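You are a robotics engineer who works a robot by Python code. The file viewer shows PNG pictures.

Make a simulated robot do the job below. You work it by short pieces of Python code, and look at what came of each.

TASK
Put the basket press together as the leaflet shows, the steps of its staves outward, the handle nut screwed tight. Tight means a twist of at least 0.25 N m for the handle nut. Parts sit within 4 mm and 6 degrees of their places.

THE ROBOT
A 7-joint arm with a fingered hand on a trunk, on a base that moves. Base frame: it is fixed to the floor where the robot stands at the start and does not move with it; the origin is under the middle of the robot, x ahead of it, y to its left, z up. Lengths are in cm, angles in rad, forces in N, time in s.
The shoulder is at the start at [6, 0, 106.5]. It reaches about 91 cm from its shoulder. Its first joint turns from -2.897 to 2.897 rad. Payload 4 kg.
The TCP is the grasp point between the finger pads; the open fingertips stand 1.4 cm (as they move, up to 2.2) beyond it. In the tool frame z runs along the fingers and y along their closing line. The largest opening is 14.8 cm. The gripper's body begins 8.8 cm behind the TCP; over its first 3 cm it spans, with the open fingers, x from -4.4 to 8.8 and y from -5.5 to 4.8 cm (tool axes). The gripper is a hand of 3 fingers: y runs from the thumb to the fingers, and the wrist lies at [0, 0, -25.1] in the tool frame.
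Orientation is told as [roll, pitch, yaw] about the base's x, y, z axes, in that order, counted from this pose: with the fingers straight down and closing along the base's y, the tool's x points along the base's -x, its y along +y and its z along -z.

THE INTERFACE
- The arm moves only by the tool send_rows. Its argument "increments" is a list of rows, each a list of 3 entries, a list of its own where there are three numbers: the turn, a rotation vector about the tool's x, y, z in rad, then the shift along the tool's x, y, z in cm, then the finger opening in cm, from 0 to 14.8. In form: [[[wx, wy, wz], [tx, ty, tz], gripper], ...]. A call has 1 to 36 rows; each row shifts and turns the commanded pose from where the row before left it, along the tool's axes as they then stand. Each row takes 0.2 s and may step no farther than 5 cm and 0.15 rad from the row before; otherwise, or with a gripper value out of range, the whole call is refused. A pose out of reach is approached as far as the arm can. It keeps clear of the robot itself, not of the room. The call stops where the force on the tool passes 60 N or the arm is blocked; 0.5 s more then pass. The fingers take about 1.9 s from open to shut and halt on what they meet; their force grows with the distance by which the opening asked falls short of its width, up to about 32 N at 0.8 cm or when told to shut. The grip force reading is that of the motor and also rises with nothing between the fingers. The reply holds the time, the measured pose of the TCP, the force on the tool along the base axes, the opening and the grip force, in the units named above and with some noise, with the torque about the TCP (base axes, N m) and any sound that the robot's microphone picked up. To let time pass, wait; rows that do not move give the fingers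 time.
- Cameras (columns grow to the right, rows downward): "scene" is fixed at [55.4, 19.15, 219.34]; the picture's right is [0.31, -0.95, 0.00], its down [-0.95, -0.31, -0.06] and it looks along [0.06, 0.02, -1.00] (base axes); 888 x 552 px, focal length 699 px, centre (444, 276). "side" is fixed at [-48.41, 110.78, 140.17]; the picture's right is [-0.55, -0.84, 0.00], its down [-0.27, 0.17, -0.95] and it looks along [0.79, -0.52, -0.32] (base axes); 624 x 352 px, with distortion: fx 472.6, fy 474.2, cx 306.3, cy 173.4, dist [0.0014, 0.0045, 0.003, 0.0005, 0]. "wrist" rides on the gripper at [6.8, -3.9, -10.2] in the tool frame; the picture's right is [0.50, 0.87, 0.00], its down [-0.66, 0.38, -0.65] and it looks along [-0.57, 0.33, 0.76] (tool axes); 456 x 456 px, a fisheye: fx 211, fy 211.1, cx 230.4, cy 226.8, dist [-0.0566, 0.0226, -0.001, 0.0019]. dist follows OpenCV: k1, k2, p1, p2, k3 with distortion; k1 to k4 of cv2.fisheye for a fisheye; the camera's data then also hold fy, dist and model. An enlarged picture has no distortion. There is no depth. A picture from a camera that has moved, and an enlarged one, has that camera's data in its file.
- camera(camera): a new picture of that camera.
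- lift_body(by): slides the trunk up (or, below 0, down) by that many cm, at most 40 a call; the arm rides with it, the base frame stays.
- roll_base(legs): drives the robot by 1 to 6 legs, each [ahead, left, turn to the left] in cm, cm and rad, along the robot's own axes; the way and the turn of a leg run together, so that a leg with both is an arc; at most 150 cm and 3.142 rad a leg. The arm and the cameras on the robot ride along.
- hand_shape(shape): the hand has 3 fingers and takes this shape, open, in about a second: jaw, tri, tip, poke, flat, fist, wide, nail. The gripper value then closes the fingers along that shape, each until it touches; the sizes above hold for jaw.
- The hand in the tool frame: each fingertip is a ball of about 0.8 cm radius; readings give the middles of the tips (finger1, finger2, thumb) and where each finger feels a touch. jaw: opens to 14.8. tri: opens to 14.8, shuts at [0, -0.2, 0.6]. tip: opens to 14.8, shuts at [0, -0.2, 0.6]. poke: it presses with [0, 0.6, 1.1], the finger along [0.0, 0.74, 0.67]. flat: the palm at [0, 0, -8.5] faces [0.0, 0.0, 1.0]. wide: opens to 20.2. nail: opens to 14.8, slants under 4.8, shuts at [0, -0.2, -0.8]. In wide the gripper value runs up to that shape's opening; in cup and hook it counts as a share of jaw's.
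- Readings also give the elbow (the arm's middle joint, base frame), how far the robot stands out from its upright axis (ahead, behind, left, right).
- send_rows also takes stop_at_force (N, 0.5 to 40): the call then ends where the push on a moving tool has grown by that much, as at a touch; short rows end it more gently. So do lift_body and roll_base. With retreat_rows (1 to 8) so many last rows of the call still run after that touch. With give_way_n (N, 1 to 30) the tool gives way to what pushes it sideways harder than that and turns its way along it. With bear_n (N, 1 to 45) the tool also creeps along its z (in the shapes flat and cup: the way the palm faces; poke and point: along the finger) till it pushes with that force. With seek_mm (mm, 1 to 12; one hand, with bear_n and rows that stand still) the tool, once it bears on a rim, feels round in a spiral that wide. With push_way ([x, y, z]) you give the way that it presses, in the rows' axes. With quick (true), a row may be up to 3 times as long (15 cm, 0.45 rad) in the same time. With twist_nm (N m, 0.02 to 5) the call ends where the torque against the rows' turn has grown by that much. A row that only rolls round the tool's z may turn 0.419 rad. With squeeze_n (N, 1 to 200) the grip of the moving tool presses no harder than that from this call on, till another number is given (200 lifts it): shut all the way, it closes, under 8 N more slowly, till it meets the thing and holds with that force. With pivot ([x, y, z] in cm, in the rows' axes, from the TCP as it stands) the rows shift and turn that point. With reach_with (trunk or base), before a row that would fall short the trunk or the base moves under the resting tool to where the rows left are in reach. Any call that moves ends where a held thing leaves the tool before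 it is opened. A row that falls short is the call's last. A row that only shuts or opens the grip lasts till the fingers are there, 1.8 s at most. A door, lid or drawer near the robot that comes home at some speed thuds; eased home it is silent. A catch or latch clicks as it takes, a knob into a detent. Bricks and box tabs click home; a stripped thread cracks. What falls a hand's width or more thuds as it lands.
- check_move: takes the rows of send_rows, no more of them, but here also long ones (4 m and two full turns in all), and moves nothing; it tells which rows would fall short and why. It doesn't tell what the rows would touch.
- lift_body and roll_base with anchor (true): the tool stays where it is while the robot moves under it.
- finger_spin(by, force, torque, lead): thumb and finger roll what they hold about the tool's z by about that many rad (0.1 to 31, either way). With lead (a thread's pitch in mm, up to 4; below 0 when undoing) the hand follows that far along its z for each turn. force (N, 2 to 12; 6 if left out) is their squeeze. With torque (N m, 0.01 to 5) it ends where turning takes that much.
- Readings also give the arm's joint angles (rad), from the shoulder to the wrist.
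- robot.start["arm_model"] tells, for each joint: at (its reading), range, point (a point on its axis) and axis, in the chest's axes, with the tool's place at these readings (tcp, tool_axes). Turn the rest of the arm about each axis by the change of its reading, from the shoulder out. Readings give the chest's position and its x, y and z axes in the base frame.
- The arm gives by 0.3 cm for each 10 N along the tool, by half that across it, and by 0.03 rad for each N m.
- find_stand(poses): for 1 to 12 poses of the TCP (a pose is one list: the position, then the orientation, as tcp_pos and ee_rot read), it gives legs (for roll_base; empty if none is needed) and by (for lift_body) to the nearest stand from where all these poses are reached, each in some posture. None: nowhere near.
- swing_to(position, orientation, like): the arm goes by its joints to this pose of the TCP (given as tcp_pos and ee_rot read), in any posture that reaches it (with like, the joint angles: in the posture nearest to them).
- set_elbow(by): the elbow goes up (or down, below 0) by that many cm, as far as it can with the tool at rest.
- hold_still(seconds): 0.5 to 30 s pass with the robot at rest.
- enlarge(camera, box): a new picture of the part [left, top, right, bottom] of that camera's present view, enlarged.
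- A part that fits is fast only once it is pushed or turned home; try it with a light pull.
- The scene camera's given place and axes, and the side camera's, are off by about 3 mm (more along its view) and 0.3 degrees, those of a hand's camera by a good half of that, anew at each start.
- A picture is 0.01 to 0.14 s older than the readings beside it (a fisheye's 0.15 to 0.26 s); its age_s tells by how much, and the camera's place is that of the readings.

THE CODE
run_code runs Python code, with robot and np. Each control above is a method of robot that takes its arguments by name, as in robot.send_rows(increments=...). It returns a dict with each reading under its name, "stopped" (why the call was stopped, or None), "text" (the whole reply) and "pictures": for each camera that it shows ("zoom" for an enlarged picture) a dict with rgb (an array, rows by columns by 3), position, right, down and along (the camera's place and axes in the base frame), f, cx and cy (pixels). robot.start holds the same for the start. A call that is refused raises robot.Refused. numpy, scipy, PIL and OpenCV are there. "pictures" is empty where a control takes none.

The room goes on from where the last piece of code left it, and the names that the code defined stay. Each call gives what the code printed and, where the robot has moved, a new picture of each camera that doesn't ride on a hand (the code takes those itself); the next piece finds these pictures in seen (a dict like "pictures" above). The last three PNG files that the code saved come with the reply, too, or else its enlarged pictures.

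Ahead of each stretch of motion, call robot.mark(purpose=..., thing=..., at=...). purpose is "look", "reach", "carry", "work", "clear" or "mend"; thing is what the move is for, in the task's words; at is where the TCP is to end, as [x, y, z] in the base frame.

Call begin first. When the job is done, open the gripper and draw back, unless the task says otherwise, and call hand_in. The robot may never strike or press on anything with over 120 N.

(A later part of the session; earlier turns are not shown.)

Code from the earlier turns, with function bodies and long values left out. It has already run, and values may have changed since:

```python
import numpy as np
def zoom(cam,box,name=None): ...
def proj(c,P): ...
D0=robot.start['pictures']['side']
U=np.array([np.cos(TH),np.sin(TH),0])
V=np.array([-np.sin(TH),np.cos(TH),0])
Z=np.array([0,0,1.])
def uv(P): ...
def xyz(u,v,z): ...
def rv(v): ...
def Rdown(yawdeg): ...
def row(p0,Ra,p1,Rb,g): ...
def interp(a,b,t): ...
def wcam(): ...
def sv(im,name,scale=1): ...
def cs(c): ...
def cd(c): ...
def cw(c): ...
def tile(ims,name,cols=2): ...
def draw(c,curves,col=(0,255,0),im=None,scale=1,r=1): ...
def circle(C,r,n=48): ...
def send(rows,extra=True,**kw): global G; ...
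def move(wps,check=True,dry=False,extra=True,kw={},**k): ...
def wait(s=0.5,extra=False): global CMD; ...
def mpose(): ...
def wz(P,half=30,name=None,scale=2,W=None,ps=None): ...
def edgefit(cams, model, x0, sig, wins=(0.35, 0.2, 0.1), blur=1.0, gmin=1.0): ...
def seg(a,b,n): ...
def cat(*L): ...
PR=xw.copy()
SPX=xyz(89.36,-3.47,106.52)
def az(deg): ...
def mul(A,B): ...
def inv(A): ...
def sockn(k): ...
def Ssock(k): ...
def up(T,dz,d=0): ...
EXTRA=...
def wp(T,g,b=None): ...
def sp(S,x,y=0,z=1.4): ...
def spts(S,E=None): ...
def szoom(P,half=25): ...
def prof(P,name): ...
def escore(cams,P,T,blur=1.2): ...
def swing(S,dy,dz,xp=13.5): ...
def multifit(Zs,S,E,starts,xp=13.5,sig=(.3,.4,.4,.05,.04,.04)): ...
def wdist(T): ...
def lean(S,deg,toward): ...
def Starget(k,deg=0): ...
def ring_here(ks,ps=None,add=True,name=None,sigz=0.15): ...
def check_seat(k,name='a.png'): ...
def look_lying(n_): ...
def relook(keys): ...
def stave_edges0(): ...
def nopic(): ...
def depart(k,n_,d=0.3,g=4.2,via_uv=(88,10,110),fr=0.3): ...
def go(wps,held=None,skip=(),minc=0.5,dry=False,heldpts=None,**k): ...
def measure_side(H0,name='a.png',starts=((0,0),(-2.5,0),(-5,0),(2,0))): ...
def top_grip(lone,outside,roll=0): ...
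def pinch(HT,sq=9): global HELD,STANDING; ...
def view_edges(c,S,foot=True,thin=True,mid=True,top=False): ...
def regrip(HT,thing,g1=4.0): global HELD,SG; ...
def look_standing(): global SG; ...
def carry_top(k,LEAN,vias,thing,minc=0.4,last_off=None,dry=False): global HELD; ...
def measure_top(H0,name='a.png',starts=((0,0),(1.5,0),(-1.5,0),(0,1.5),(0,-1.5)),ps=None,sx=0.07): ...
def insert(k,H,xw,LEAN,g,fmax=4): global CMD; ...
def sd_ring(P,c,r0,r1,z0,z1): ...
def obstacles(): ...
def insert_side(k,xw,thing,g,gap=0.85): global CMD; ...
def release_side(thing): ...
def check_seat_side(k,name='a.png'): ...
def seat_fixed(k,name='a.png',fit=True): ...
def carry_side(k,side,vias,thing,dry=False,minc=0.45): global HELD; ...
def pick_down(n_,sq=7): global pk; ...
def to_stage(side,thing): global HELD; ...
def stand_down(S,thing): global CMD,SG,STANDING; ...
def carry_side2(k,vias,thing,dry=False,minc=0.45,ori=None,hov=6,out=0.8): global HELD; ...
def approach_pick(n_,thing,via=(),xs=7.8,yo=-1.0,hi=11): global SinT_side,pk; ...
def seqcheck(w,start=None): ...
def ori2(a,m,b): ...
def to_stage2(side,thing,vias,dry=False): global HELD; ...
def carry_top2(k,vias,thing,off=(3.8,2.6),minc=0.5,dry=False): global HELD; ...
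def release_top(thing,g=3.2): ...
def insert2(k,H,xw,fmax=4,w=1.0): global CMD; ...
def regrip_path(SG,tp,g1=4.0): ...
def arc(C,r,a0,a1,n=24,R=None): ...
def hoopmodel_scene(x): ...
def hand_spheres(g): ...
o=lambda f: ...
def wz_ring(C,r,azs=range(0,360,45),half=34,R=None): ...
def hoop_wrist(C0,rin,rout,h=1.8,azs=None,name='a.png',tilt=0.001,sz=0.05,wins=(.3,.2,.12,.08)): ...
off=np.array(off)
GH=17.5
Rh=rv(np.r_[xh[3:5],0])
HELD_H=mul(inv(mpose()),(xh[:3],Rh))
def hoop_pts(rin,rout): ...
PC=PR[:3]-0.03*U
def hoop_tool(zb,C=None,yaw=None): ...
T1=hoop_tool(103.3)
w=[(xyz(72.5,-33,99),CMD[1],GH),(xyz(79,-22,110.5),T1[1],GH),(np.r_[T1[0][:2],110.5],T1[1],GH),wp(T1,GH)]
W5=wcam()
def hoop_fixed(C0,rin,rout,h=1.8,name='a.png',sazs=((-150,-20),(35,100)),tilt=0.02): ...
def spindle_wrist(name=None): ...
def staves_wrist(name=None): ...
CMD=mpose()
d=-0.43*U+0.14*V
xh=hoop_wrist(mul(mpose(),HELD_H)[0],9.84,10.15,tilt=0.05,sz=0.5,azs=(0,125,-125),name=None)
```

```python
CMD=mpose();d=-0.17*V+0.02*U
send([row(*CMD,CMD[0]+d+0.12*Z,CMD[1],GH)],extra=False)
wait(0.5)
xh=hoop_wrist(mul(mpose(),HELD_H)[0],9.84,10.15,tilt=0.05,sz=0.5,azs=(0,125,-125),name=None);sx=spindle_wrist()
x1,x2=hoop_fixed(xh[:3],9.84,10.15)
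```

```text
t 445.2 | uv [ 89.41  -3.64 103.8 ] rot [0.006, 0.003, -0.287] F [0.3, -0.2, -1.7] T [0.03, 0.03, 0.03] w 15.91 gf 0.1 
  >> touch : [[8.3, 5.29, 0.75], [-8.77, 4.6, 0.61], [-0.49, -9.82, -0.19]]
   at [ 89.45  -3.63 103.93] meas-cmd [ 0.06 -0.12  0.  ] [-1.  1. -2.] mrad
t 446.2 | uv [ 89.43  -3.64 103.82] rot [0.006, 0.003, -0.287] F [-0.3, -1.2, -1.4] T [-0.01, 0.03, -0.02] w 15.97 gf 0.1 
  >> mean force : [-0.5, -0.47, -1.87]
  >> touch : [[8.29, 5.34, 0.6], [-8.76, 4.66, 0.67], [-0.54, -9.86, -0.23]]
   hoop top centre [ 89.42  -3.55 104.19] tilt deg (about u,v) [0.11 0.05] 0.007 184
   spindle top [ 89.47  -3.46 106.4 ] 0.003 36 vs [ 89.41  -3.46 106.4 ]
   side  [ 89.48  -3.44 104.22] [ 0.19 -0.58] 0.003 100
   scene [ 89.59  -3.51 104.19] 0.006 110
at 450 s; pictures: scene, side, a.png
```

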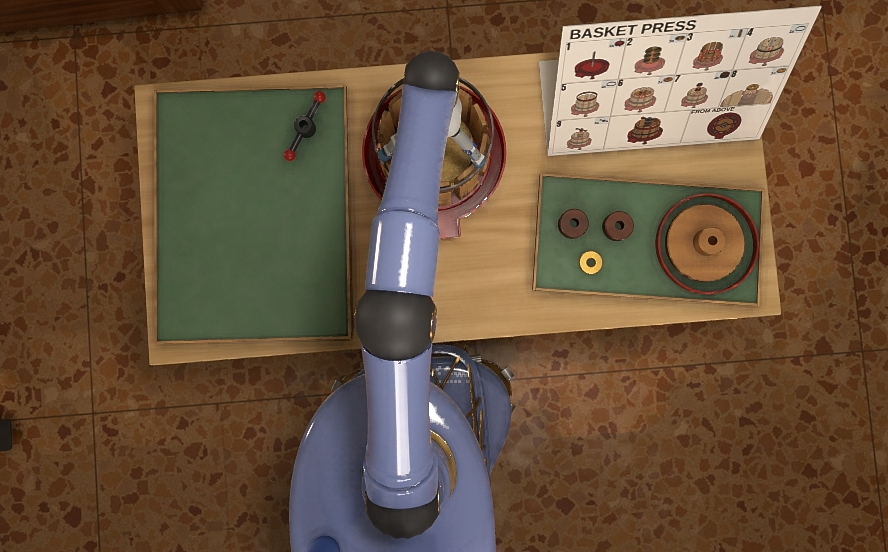

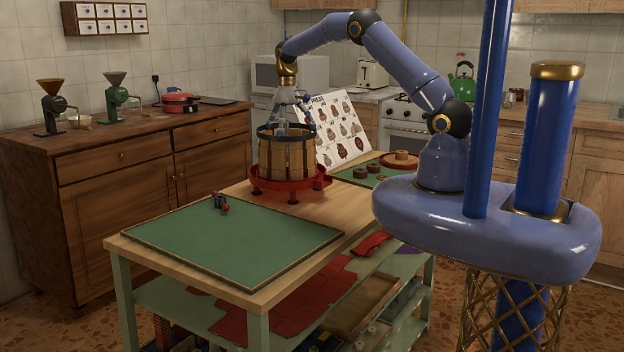

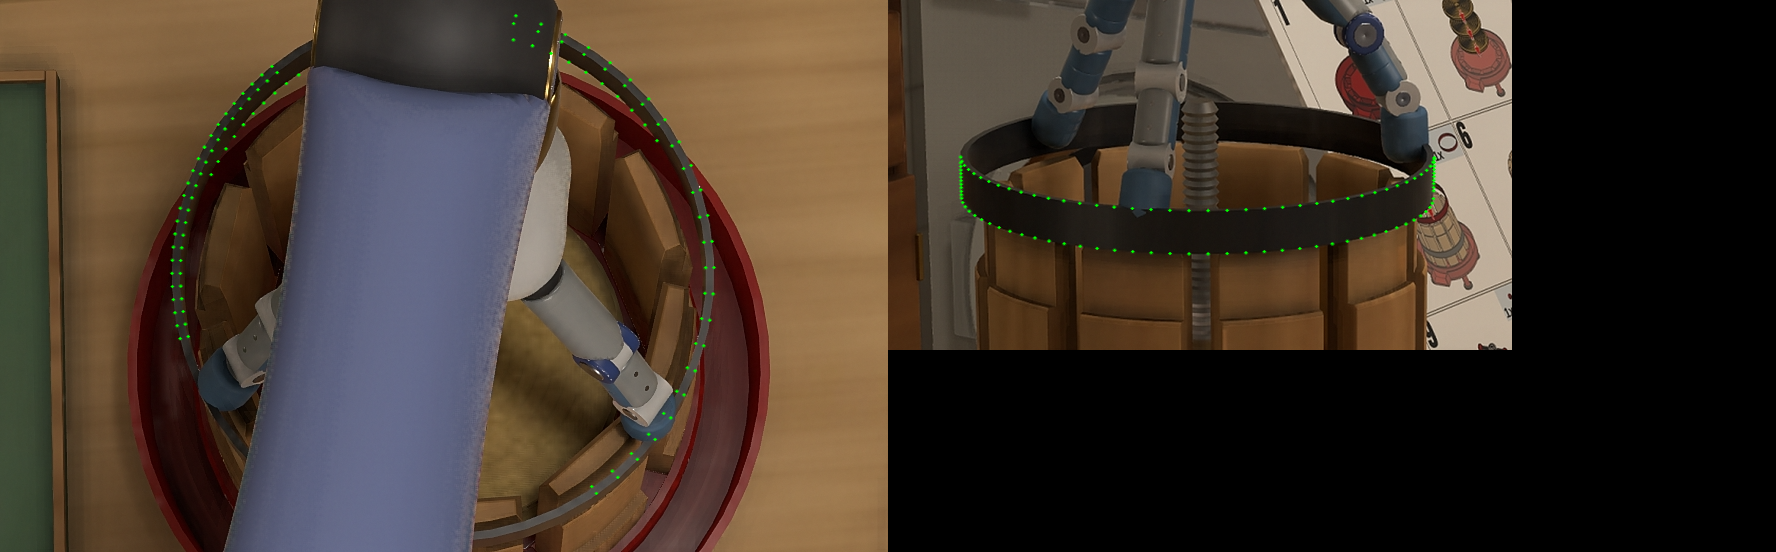

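```python
r=wait(0.5,extra=True)
x1,x2=hoop_fixed(xh[:3],9.84,10.15)
xh=hoop_wrist(xh[:3],9.84,10.15,tilt=0.05,sz=0.5,azs=(0,125,-125),name=None)
x1,x2=hoop_fixed(xh[:3],9.84,10.15)
```

```text
t 452.9 | uv [ 89.43  -3.64 103.83] rot [0.006, 0.003, -0.287] F [0.1, -0.5, -2.4] T [-0.02, -0.03, -0.03] w 15.84 gf 0.0 
  tips [[7.85, 4.5, 0.41], [-7.94, 4.52, 0.33], [-0.02, -9.03, -0.04]] q [0.066, 0.764, -0.145, 1.176, 0.115, 1.208, -1.107] chest [ 26.7    4.92 115.23] head -0.2
  >> mean force : [0.21, -0.02, -2.07]
  >> touch : [[8.22, 5.24, 0.74], [-8.94, 4.63, 0.59], [-0.41, -9.76, -0.1]]
   side  [ 89.5   -3.46 104.23] [ 0.11 -0.68] 0.003 100
   scene [ 89.63  -3.53 104.19] 0.005 110
   hoop top centre [ 89.6   -3.52 104.18] tilt deg (about u,v) [ 0.05 -0.45] 0.009 184
   side  [ 89.57  -3.54 104.21] [ 0.06 -0.67] 0.004 100
   scene [ 89.63  -3.51 104.18] 0.007 110
at 457 s; pictures: scene, side, a.png
```

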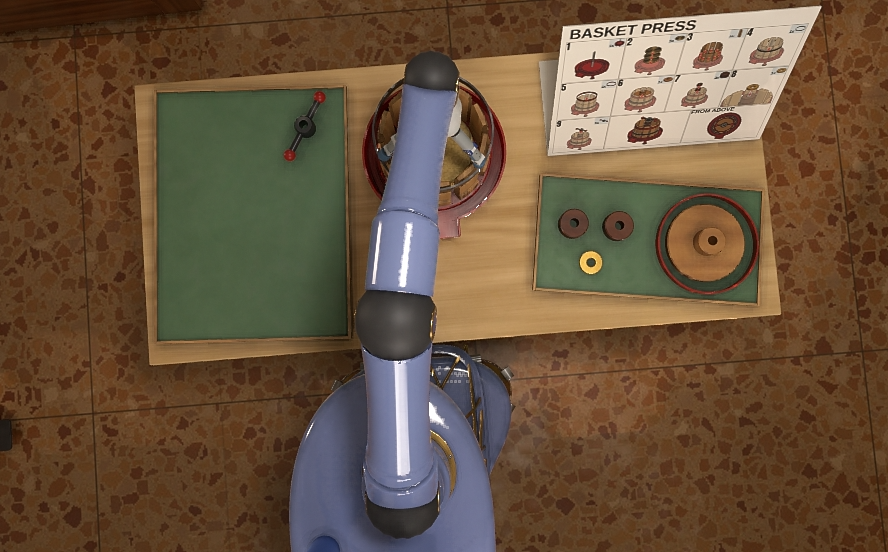

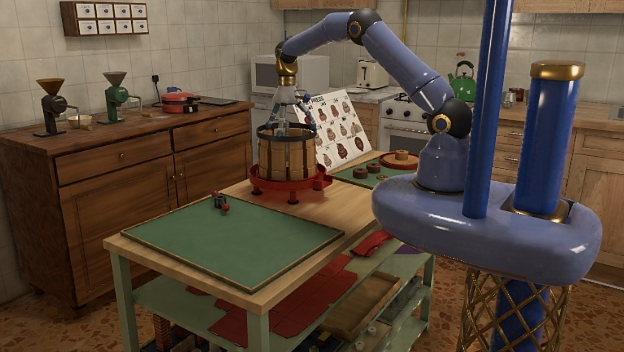

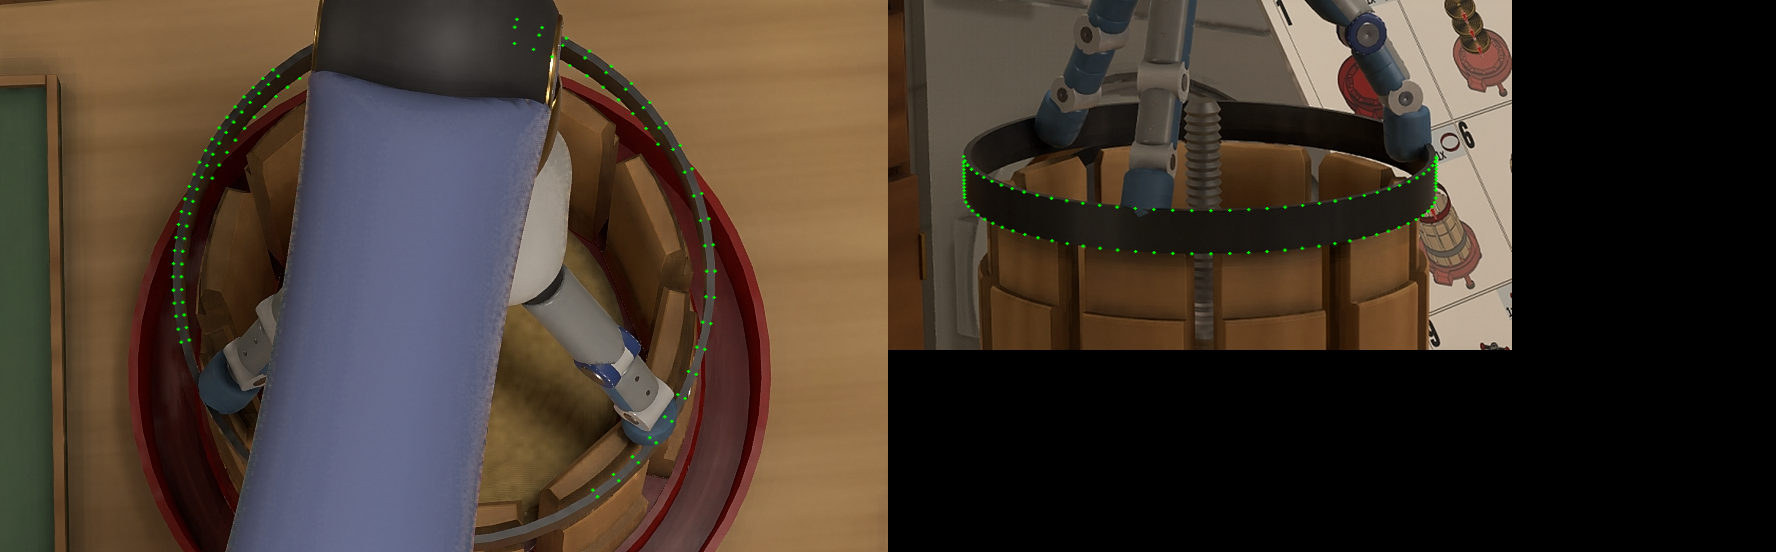

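```python
def hoop_scene(C0,rin,rout,h=1.8,sazs=((-150,-20),(35,100))):
    c1=cs(szoom(C0,62))
    def m1(x):
        C=x[:3];B=C-h*Z;L=[]
        for a0,a1 in sazs: L+=[arc(C,rin,a0,a1,24),arc(C,rout,a0,a1,24)]
        return cat(*(L+[arc(B,rin,-60,-20,10),arc(B,rin,30,60,10)]))
    x1,e1,n1=edgefit([c1],m1,C0,[1,1,.001],wins=(.14,.1,.07));print('   scene',uv(x1[:3]),e1,n1);return x1
PC=xyz(89.38,-3.45,PR[2])
d=-0.2*U+0.07*V;CMD=mpose()
send([row(*CMD,CMD[0]+d-0.08*Z,CMD[1],GH)],extra=False)
x1=hoop_scene(x1[:3]+d-0.08*Z,9.84,10.15);e=np.linalg.norm((x1-PC)[:2]);print('offset',e)
if e<0.16:
    robot.mark(purpose='clear',thing='black hoop',at=(CMD[0]+5*Z).tolist())
    r=send([[[0,0,0],[0,0,0],15.0]]*2,extra=True)
    q=proj(cd(D0),PR[:3]+Z*7)[0];cQ=cd(zoom('side',[q[0]-60,q[1]-34,q[0]+60,q[1]+34]));sv(cQ['rgb'],'c.png',2)
```

```text
t 460.9 | uv [ 89.34  -3.4  103.93] rot [0.006, 0.003, -0.287] F [0.5, 0.2, -2.2] T [-0.01, -0.01, -0.02] w 15.93 gf 0.1 
  >> touch : [[8.24, 5.27, 0.74], [-8.81, 4.96, 0.26], [-0.5, -9.85, -0.14]]
   at [ 89.34  -3.43 103.96] meas-cmd [0.09 0.12 0.1 ] [1. 0. 0.] mrad
   scene [ 89.57  -3.48 104.1 ] 0.008 110
offset 0.1899092008570196
at 462 s; pictures: scene, side, 1260_zoom.png
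```

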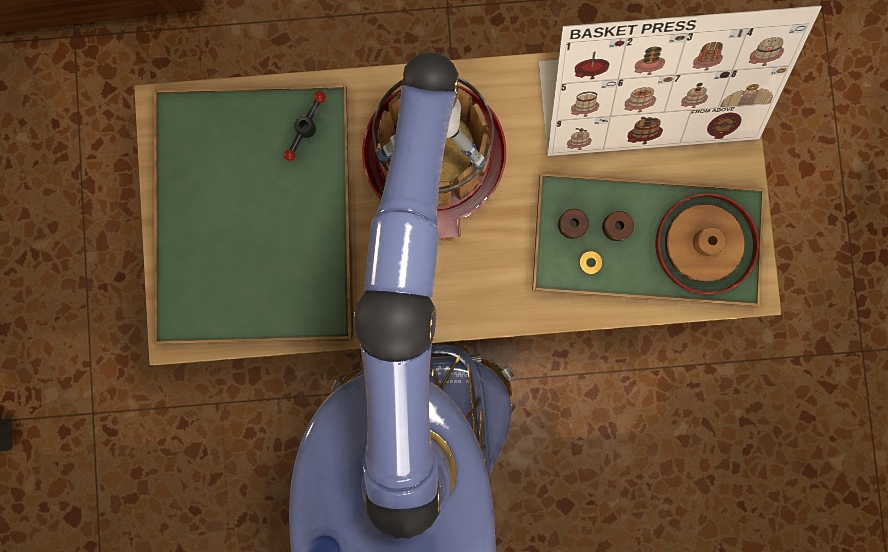

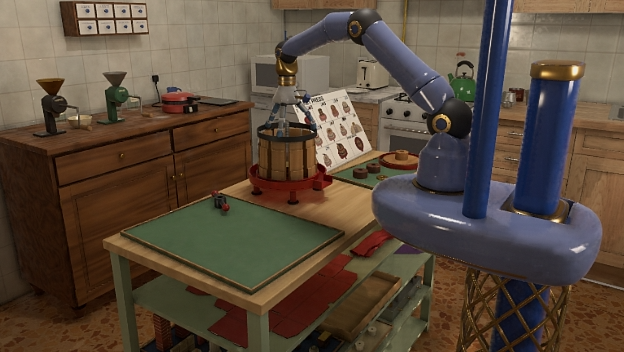

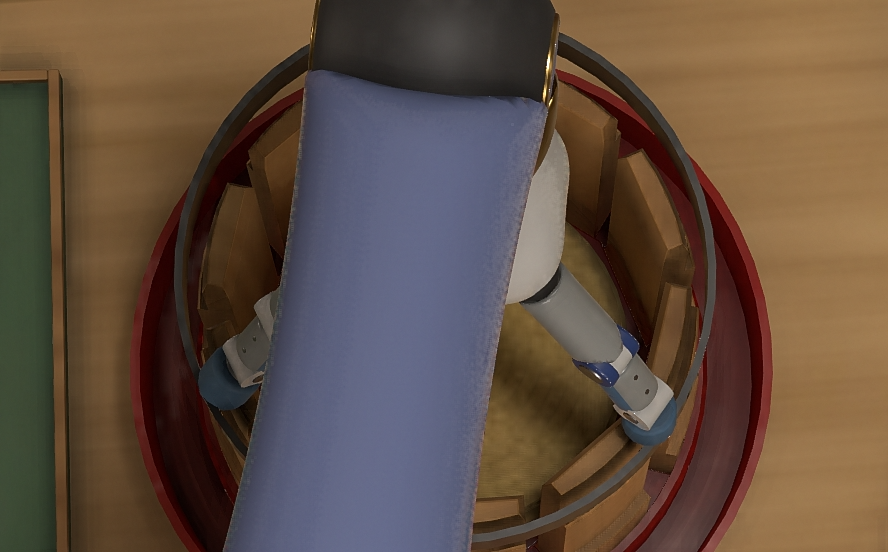

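```python
robot.mark(purpose='clear',thing='black hoop',at=(CMD[0]+5*Z).tolist())
r=send([[[0,0,0],[0,0,0],15.0]]*2,extra=True);print(r['text'])
q=proj(cd(D0),PR[:3]+Z*7)[0];cQ=cd(zoom('side',[q[0]-60,q[1]-34,q[0]+60,q[1]+34]));sv(cQ['rgb'],'c.png',2)
cP=cs(szoom(PR[:3]+Z*10,66));sv(cP['rgb'],'b.png',1.5)
```

```text
t 463.3 | uv [ 89.28  -3.52 104.  ] rot [0.006, 0.003, -0.287] F [0.3, 0.6, 0.3] T [0.01, 0.0, -0.03] w 14.76 gf 0.2 
  tips [[7.16, 4.04, 0.63], [-7.18, 4.11, 0.62], [0.0, -8.32, 0.6]] q [0.065, 0.759, -0.145, 1.183, 0.113, 1.206, -1.105] chest [ 26.69   4.92 115.23] head -0.2
  >> mean force : [0.24, 0.03, 0.1]
   at [ 89.34  -3.47 104.02] meas-cmd [0.04 0.02 0.12] [-0. -1.  0.] mrad
time_s: 463.3
tcp_pos: [83.86, 30.84, 104.0]
ee_rot: [0.006, 0.003, -0.287]
contact_force: [0.3, 0.6, 0.3]
mean force: [0.24, 0.03, 0.1]
ft_torque: [0.01, 0.0, -0.03]
gripper_width: 14.76
grip_force: 0.2
shape: wide
fingertips: [[7.16, 4.04, 0.63], [-7.18, 4.11, 0.62], [0.0, -8.32, 0.6]]
joint angles: [0.065, 0.759, -0.145, 1.183, 0.113, 1.206, -1.105]
elbow: [52.96, 24.9, 137.33]
joints allow a turn about the tool's z of: [4.538, -2.094]
trunk travel left (down, up): [-58.9, 0.1]
robot x, y, heading: [22.7, 14.64, 0.385]
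stands out: [71.9, 34.4, 33.6, 29.9]
chest position: [22.79, 14.74, 115.23]
chest axes: [[0.9256, 0.3786, -0.0001], [-0.3786, 0.9256, 0.0], [0.0001, 0.0001, 1.0]]
at 463 s; pictures: scene, side, c.png, b.png
```

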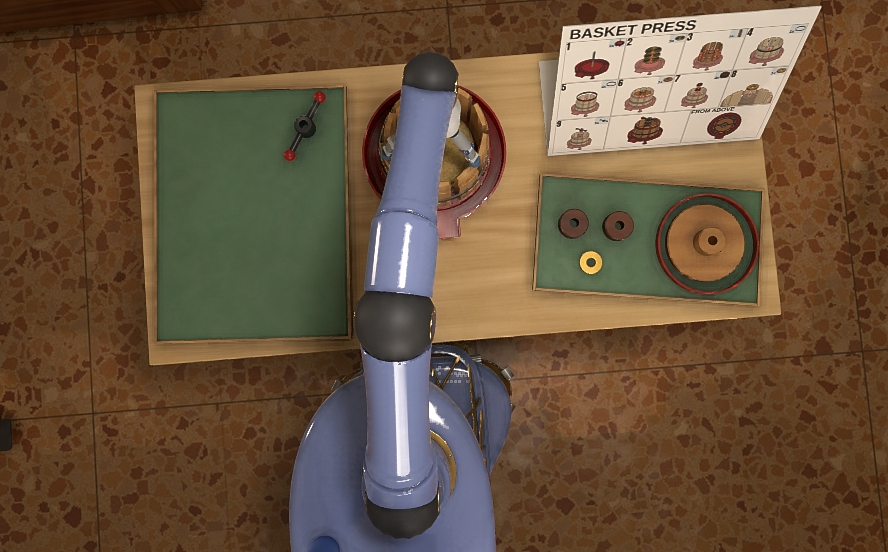

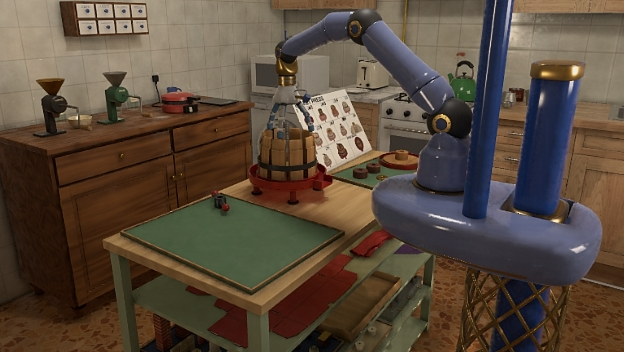

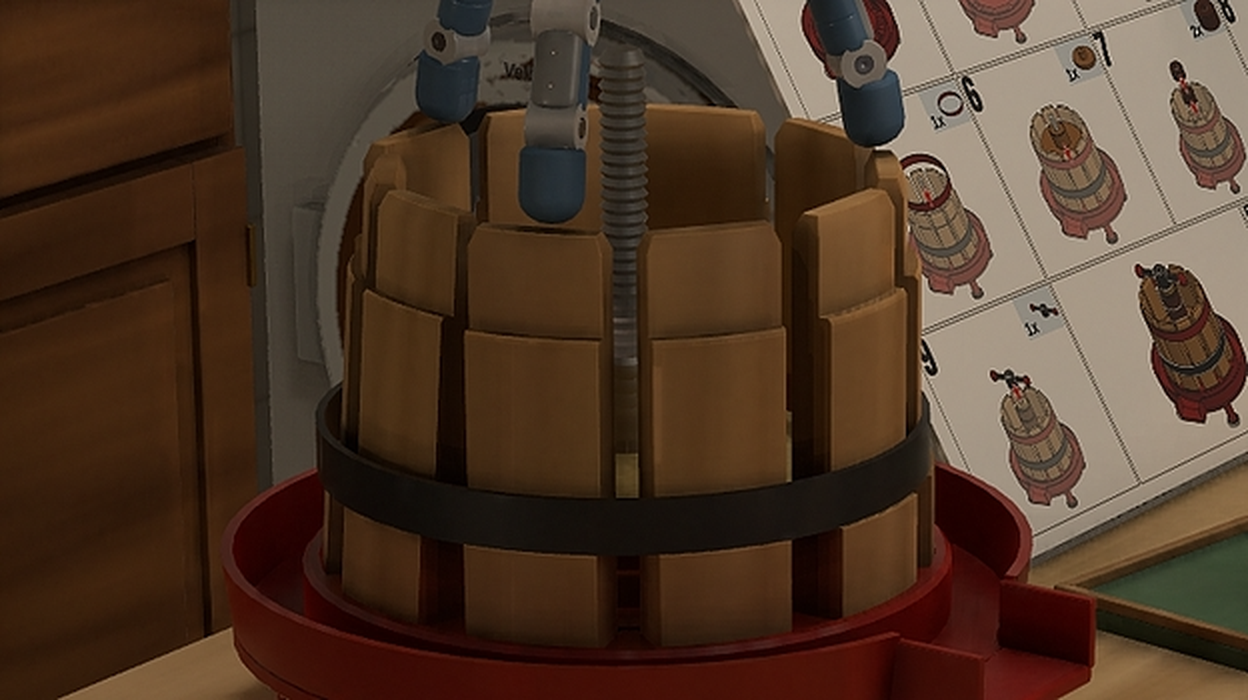

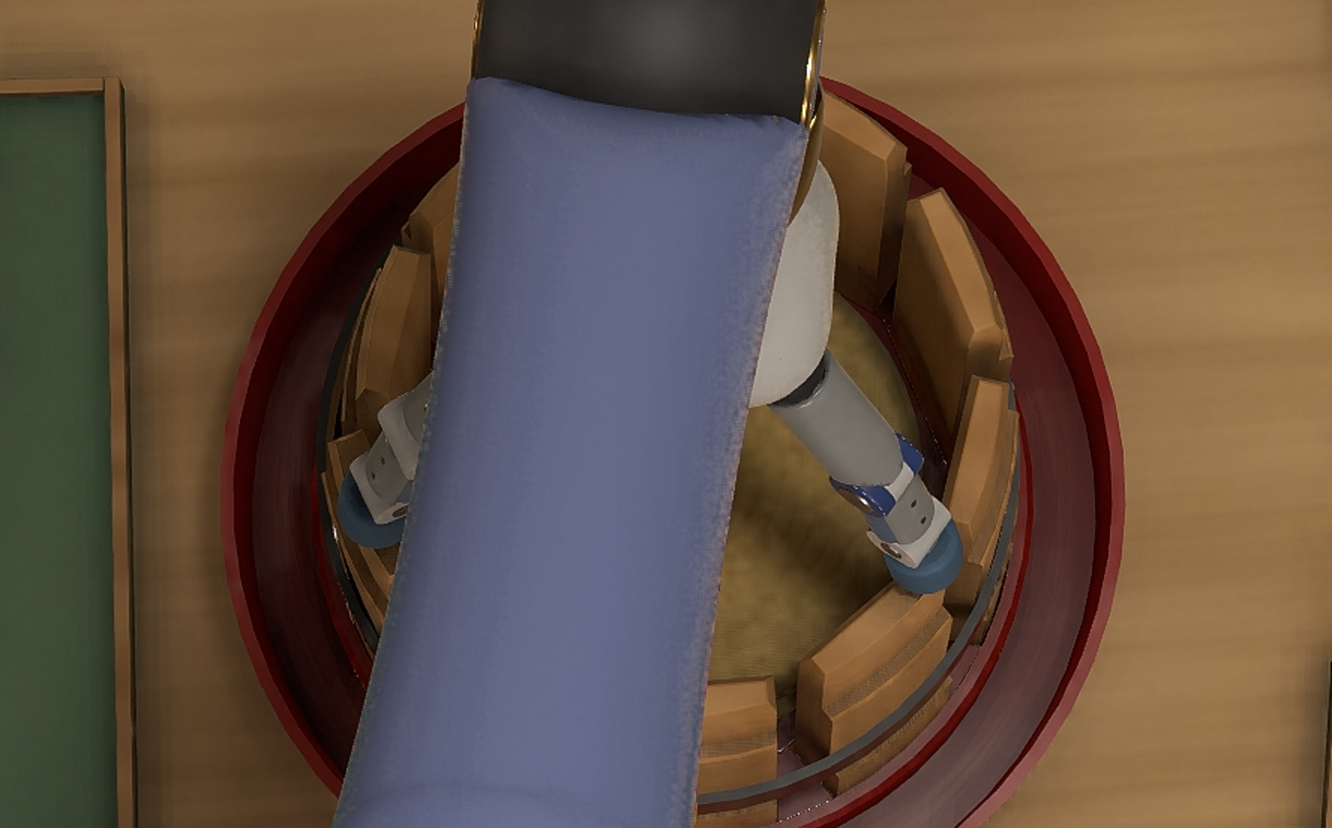

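```python
wait(0.5)
q=proj(cd(D0),PR[:3]+Z*7)[0];cQ=cd(zoom('side',[q[0]-60,q[1]-34,q[0]+60,q[1]+34]));sv(cQ['rgb'],'c.png',2)
W5=wcam();sv(W5['rgb'],'a.png',2)
cP=cs(szoom(PR[:3]+Z*10,66));sv(cP['rgb'],'b.png',1.5)
```

```text
t 463.9 | uv [ 89.28  -3.52 104.  ] rot [0.006, 0.003, -0.287] F [0.7, 0.1, 0.2] T [0.02, 0.0, 0.01] w 14.81 gf 0.0 
  >> mean force : [-0.06, -0.37, -0.01]
at 464 s; pictures: scene, side, c.png, a.png, b.png
```

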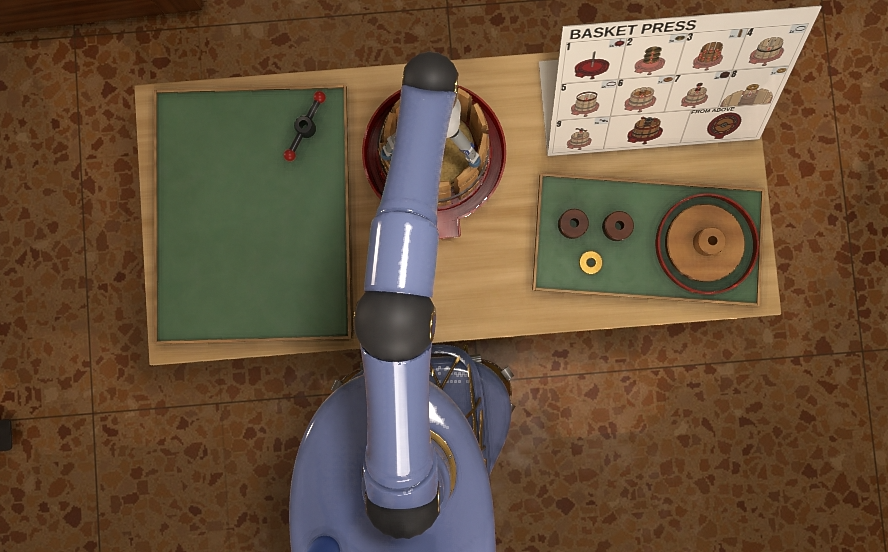

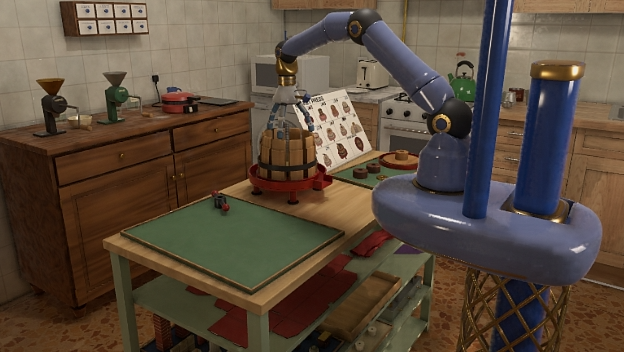

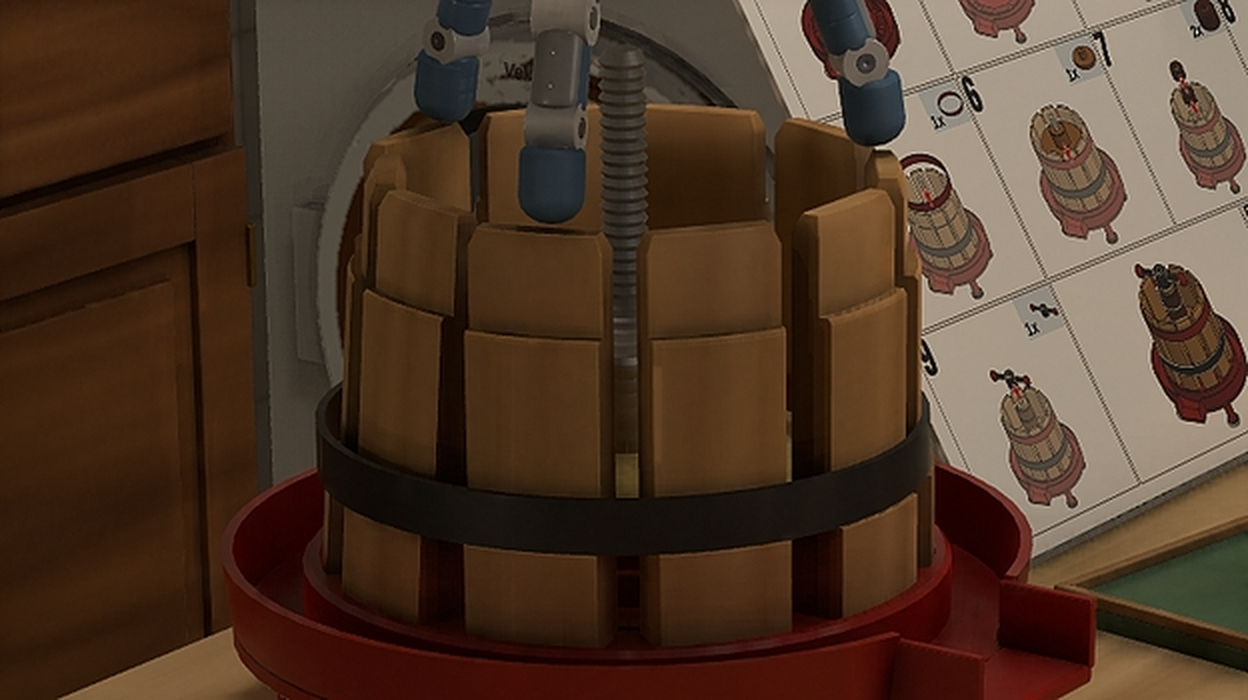

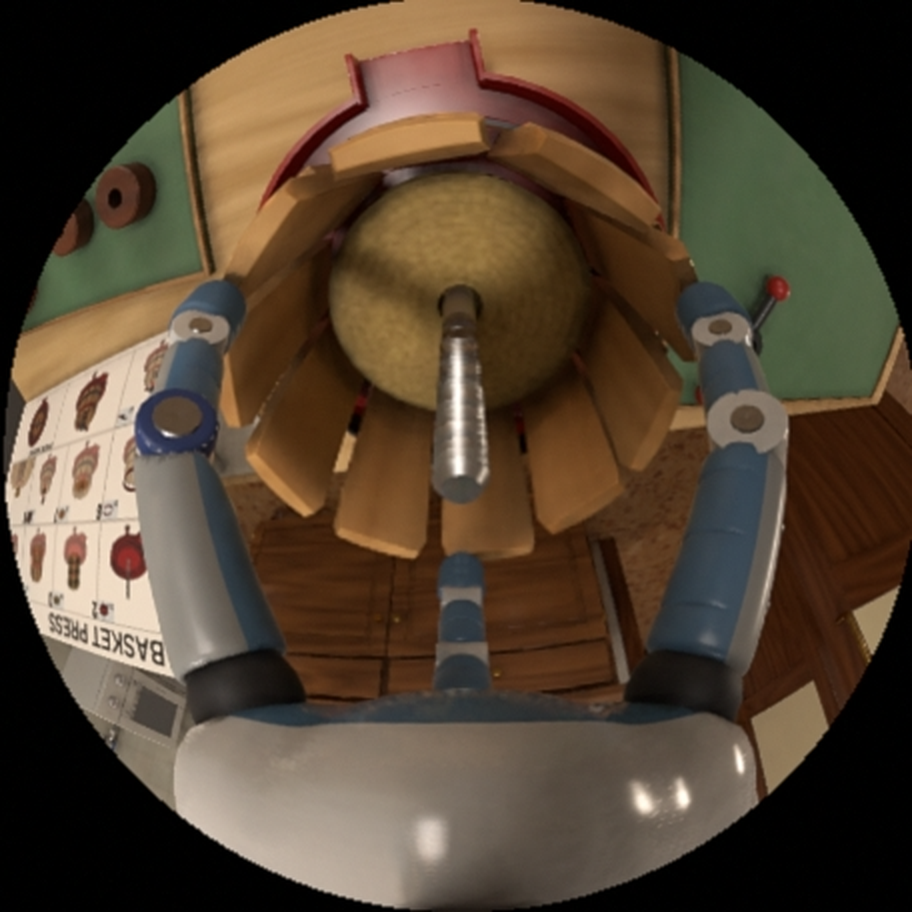

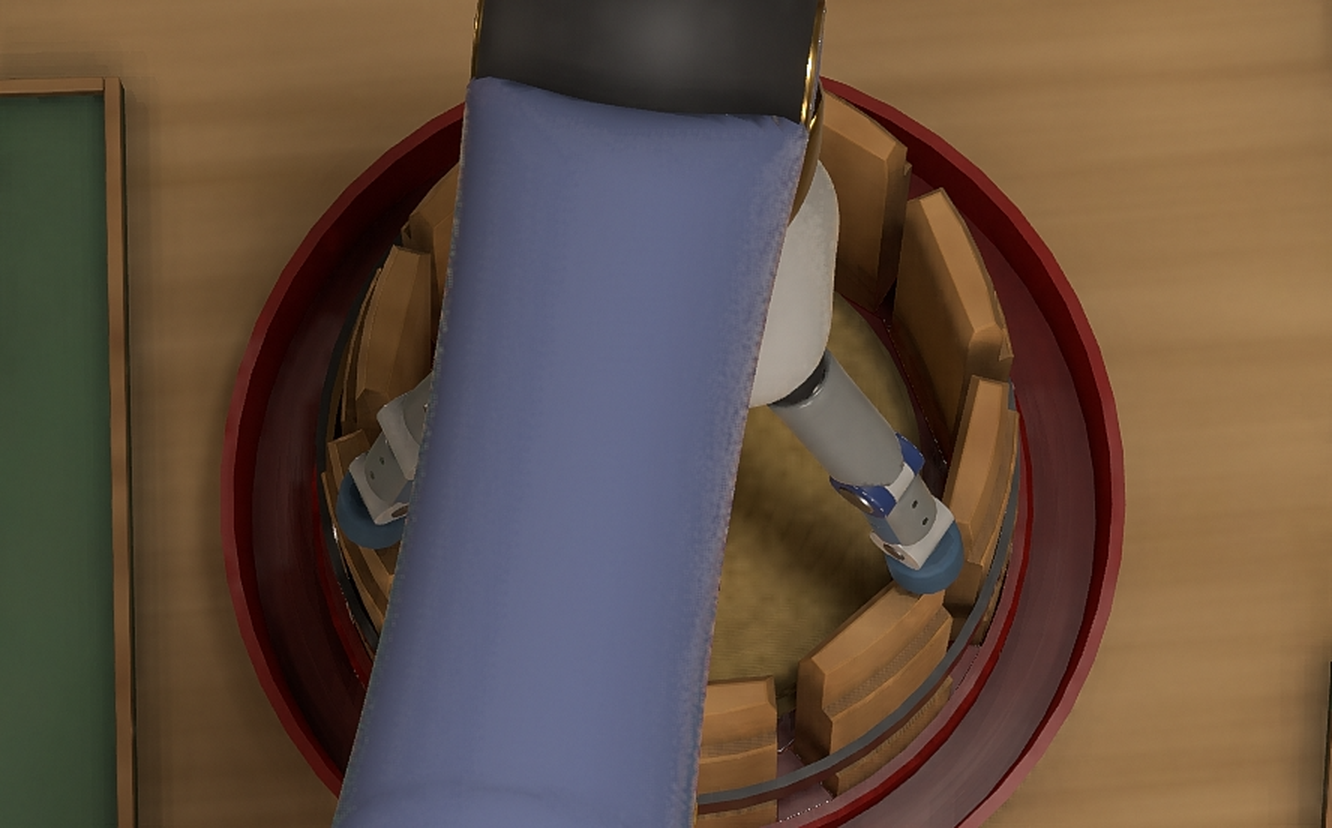

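```python
def Slean(k,deg,dr=0,dt=0):
    S=Ssock(k);return (S[0]+S[1]@[0,dt,dr],S[1]@rv(np.array([0,np.radians(deg),0])))
print((sp(Slean(0,3),15)-sp(Ssock(0),15))@sockn(0))
def leans_wrist(ks=range(10),name='a.png'):
    ps=mpose();W5=wcam();out={};ims=[]
    for k in ks:
        c=cw(wz(sp(Ssock(k),12.5),44,W=W5,ps=ps))
        E=cat(*[seg([7,2.2*s,0],[14.3,2.2*s,0],12) for s in (1,-1)],seg([15,-1.8,.22],[15,1.8,.22],10))
        best=[]
        for d0 in (0,1,2,3,4,5):
            m=lambda x:(spts(Slean(k,x[0],off[k][2]*0.5,off[k][1]+x[1]),E),E[1]@Slean(k,x[0])[1].T)
            try: x,e,n=edgefit([c],m,[d0,0],[3,.1],wins=(.2,.12,.08))
            except Exception as ex: continue
            best.append((escore([c],*m(x)),x,e))
        best.sort(key=lambda b:-b[0]);x=best[0][1];out[k]=round(float(x[0]),1);ims.append(draw(c,[m(x)[0]]))
    if name: tile(ims,name,4)
    return out
print(leans_wrist())
```

```text
-0.7869579949877532
{0: -0.0, 1: -0.4, 2: -0.1, 3: 0.2, 4: 0.3, 5: 0.4, 6: 0.3, 7: 0.4, 8: 4.1, 9: 3.6}
at 464 s; pictures: a.png
```

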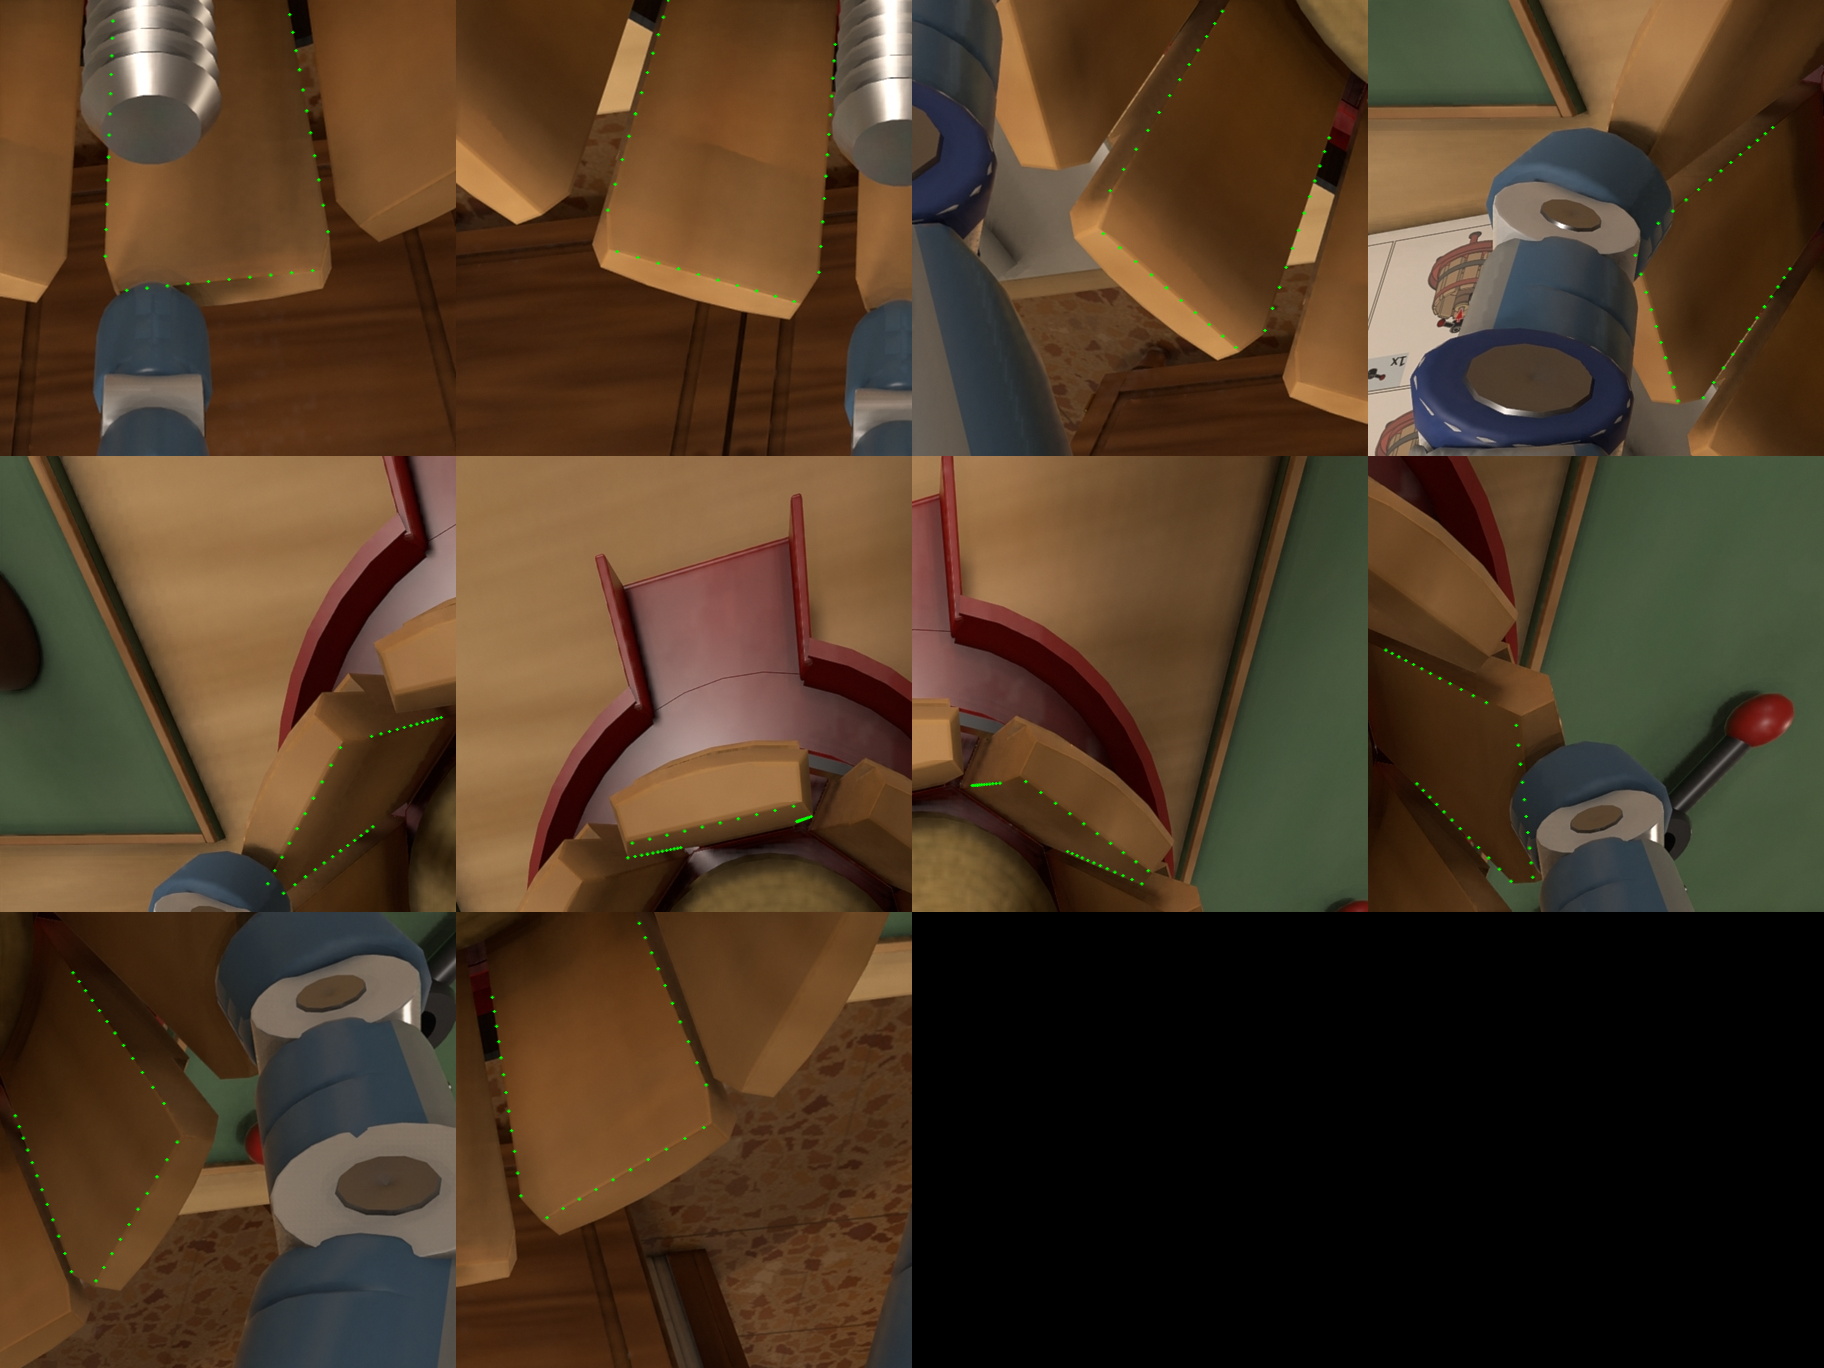

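```python
dp=az(54.6);Rp=Rdown(-95.4);Pp=np.r_[PC[:2],102.15]
robot.mark(purpose='mend',thing='two leaning staves',at=(Pp+1.3*dp).tolist())
CMD=mpose();a=(*CMD,0);b=(Pp,Rp,0)
w=[(CMD[0]+0.9*Z,interp(a,b,0.1)[1],13.8),(np.r_[Pp[:2],104.6],interp(a,b,0.9)[1],10.4),(Pp,Rp,10.4)]
go(w,speed=0.7,minc=0.0,extra=False)
move([(Pp+1.25*dp,Rp,10.4)],speed=0.12,extra=True)
wait(0.5);print(leans_wrist())
q=proj(cd(D0),PR[:3]+Z*7)[0];cQ=cd(zoom('side',[q[0]-60,q[1]-34,q[0]+60,q[1]+34]));sv(cQ['rgb'],'c.png',2)
```

```text
13 rows; near: {'hand-stave0': (0.2, 0.02), 'hand-stave1': (0.97, 0.06), 'hand-stave3': (0.56, 0.02), 'hand-stave4': (0.14, 0.02), 'hand-stave7': (0.23, 0.02), 'hand-stave8': (0.66, 1.0), 'hand-stave5': (0.38, 1.0), 'hand-stave2': (0.42, 1.0), 'hand-stave9': (0.68, 1.0), 'hand-stave6': (1.5, 1.0)}
t 466.8 | uv [ 89.42  -3.64 102.16] rot [-0.005, -0.002, -1.276] F [-1.0, 0.7, -0.1] T [-0.02, -0.04, 0.0] w 10.29 gf 0.0 
   at [ 89.42  -3.62 102.2 ] meas-cmd [ 0.04 -0.17  0.05] [-2.  4. -3.] mrad
t 468.1 | uv [ 90.05  -2.32 102.11] rot [-0.005, -0.002, -1.274] F [-0.1, -1.0, 0.3] T [0.0, 0.0, -0.02] w 10.25 gf 0.1 
  tips [[5.14, 2.97, 0.61], [-5.18, 3.0, 0.63], [-0.06, -5.94, 0.59]] q [-0.079, 0.824, -0.365, 1.173, 0.284, 1.196, -0.192] chest [ 26.69   4.92 115.28] head -0.2
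  >> touch : [[5.82, 3.61, 0.0], None, None]
   at [ 90.04  -2.3  102.04] meas-cmd [-0.07  0.13 -0.11] [-2.  4. -1.] mrad
t 468.6 | uv [ 90.06  -2.33 102.1 ] rot [-0.003, 0.0, -1.274] F [-0.3, 0.3, -0.5] T [0.0, 0.02, 0.02] w 10.29 gf 0.1 
  >> mean force : [0.05, -0.32, -0.42]
{0: -0.3, 1: -0.5, 2: 0.5, 3: 1.5, 4: 1.6, 5: 1.2, 6: 0.4, 7: 1.7, 8: 2.2, 9: 0.8}
at 469 s; pictures: scene, side, a.png, c.png
```

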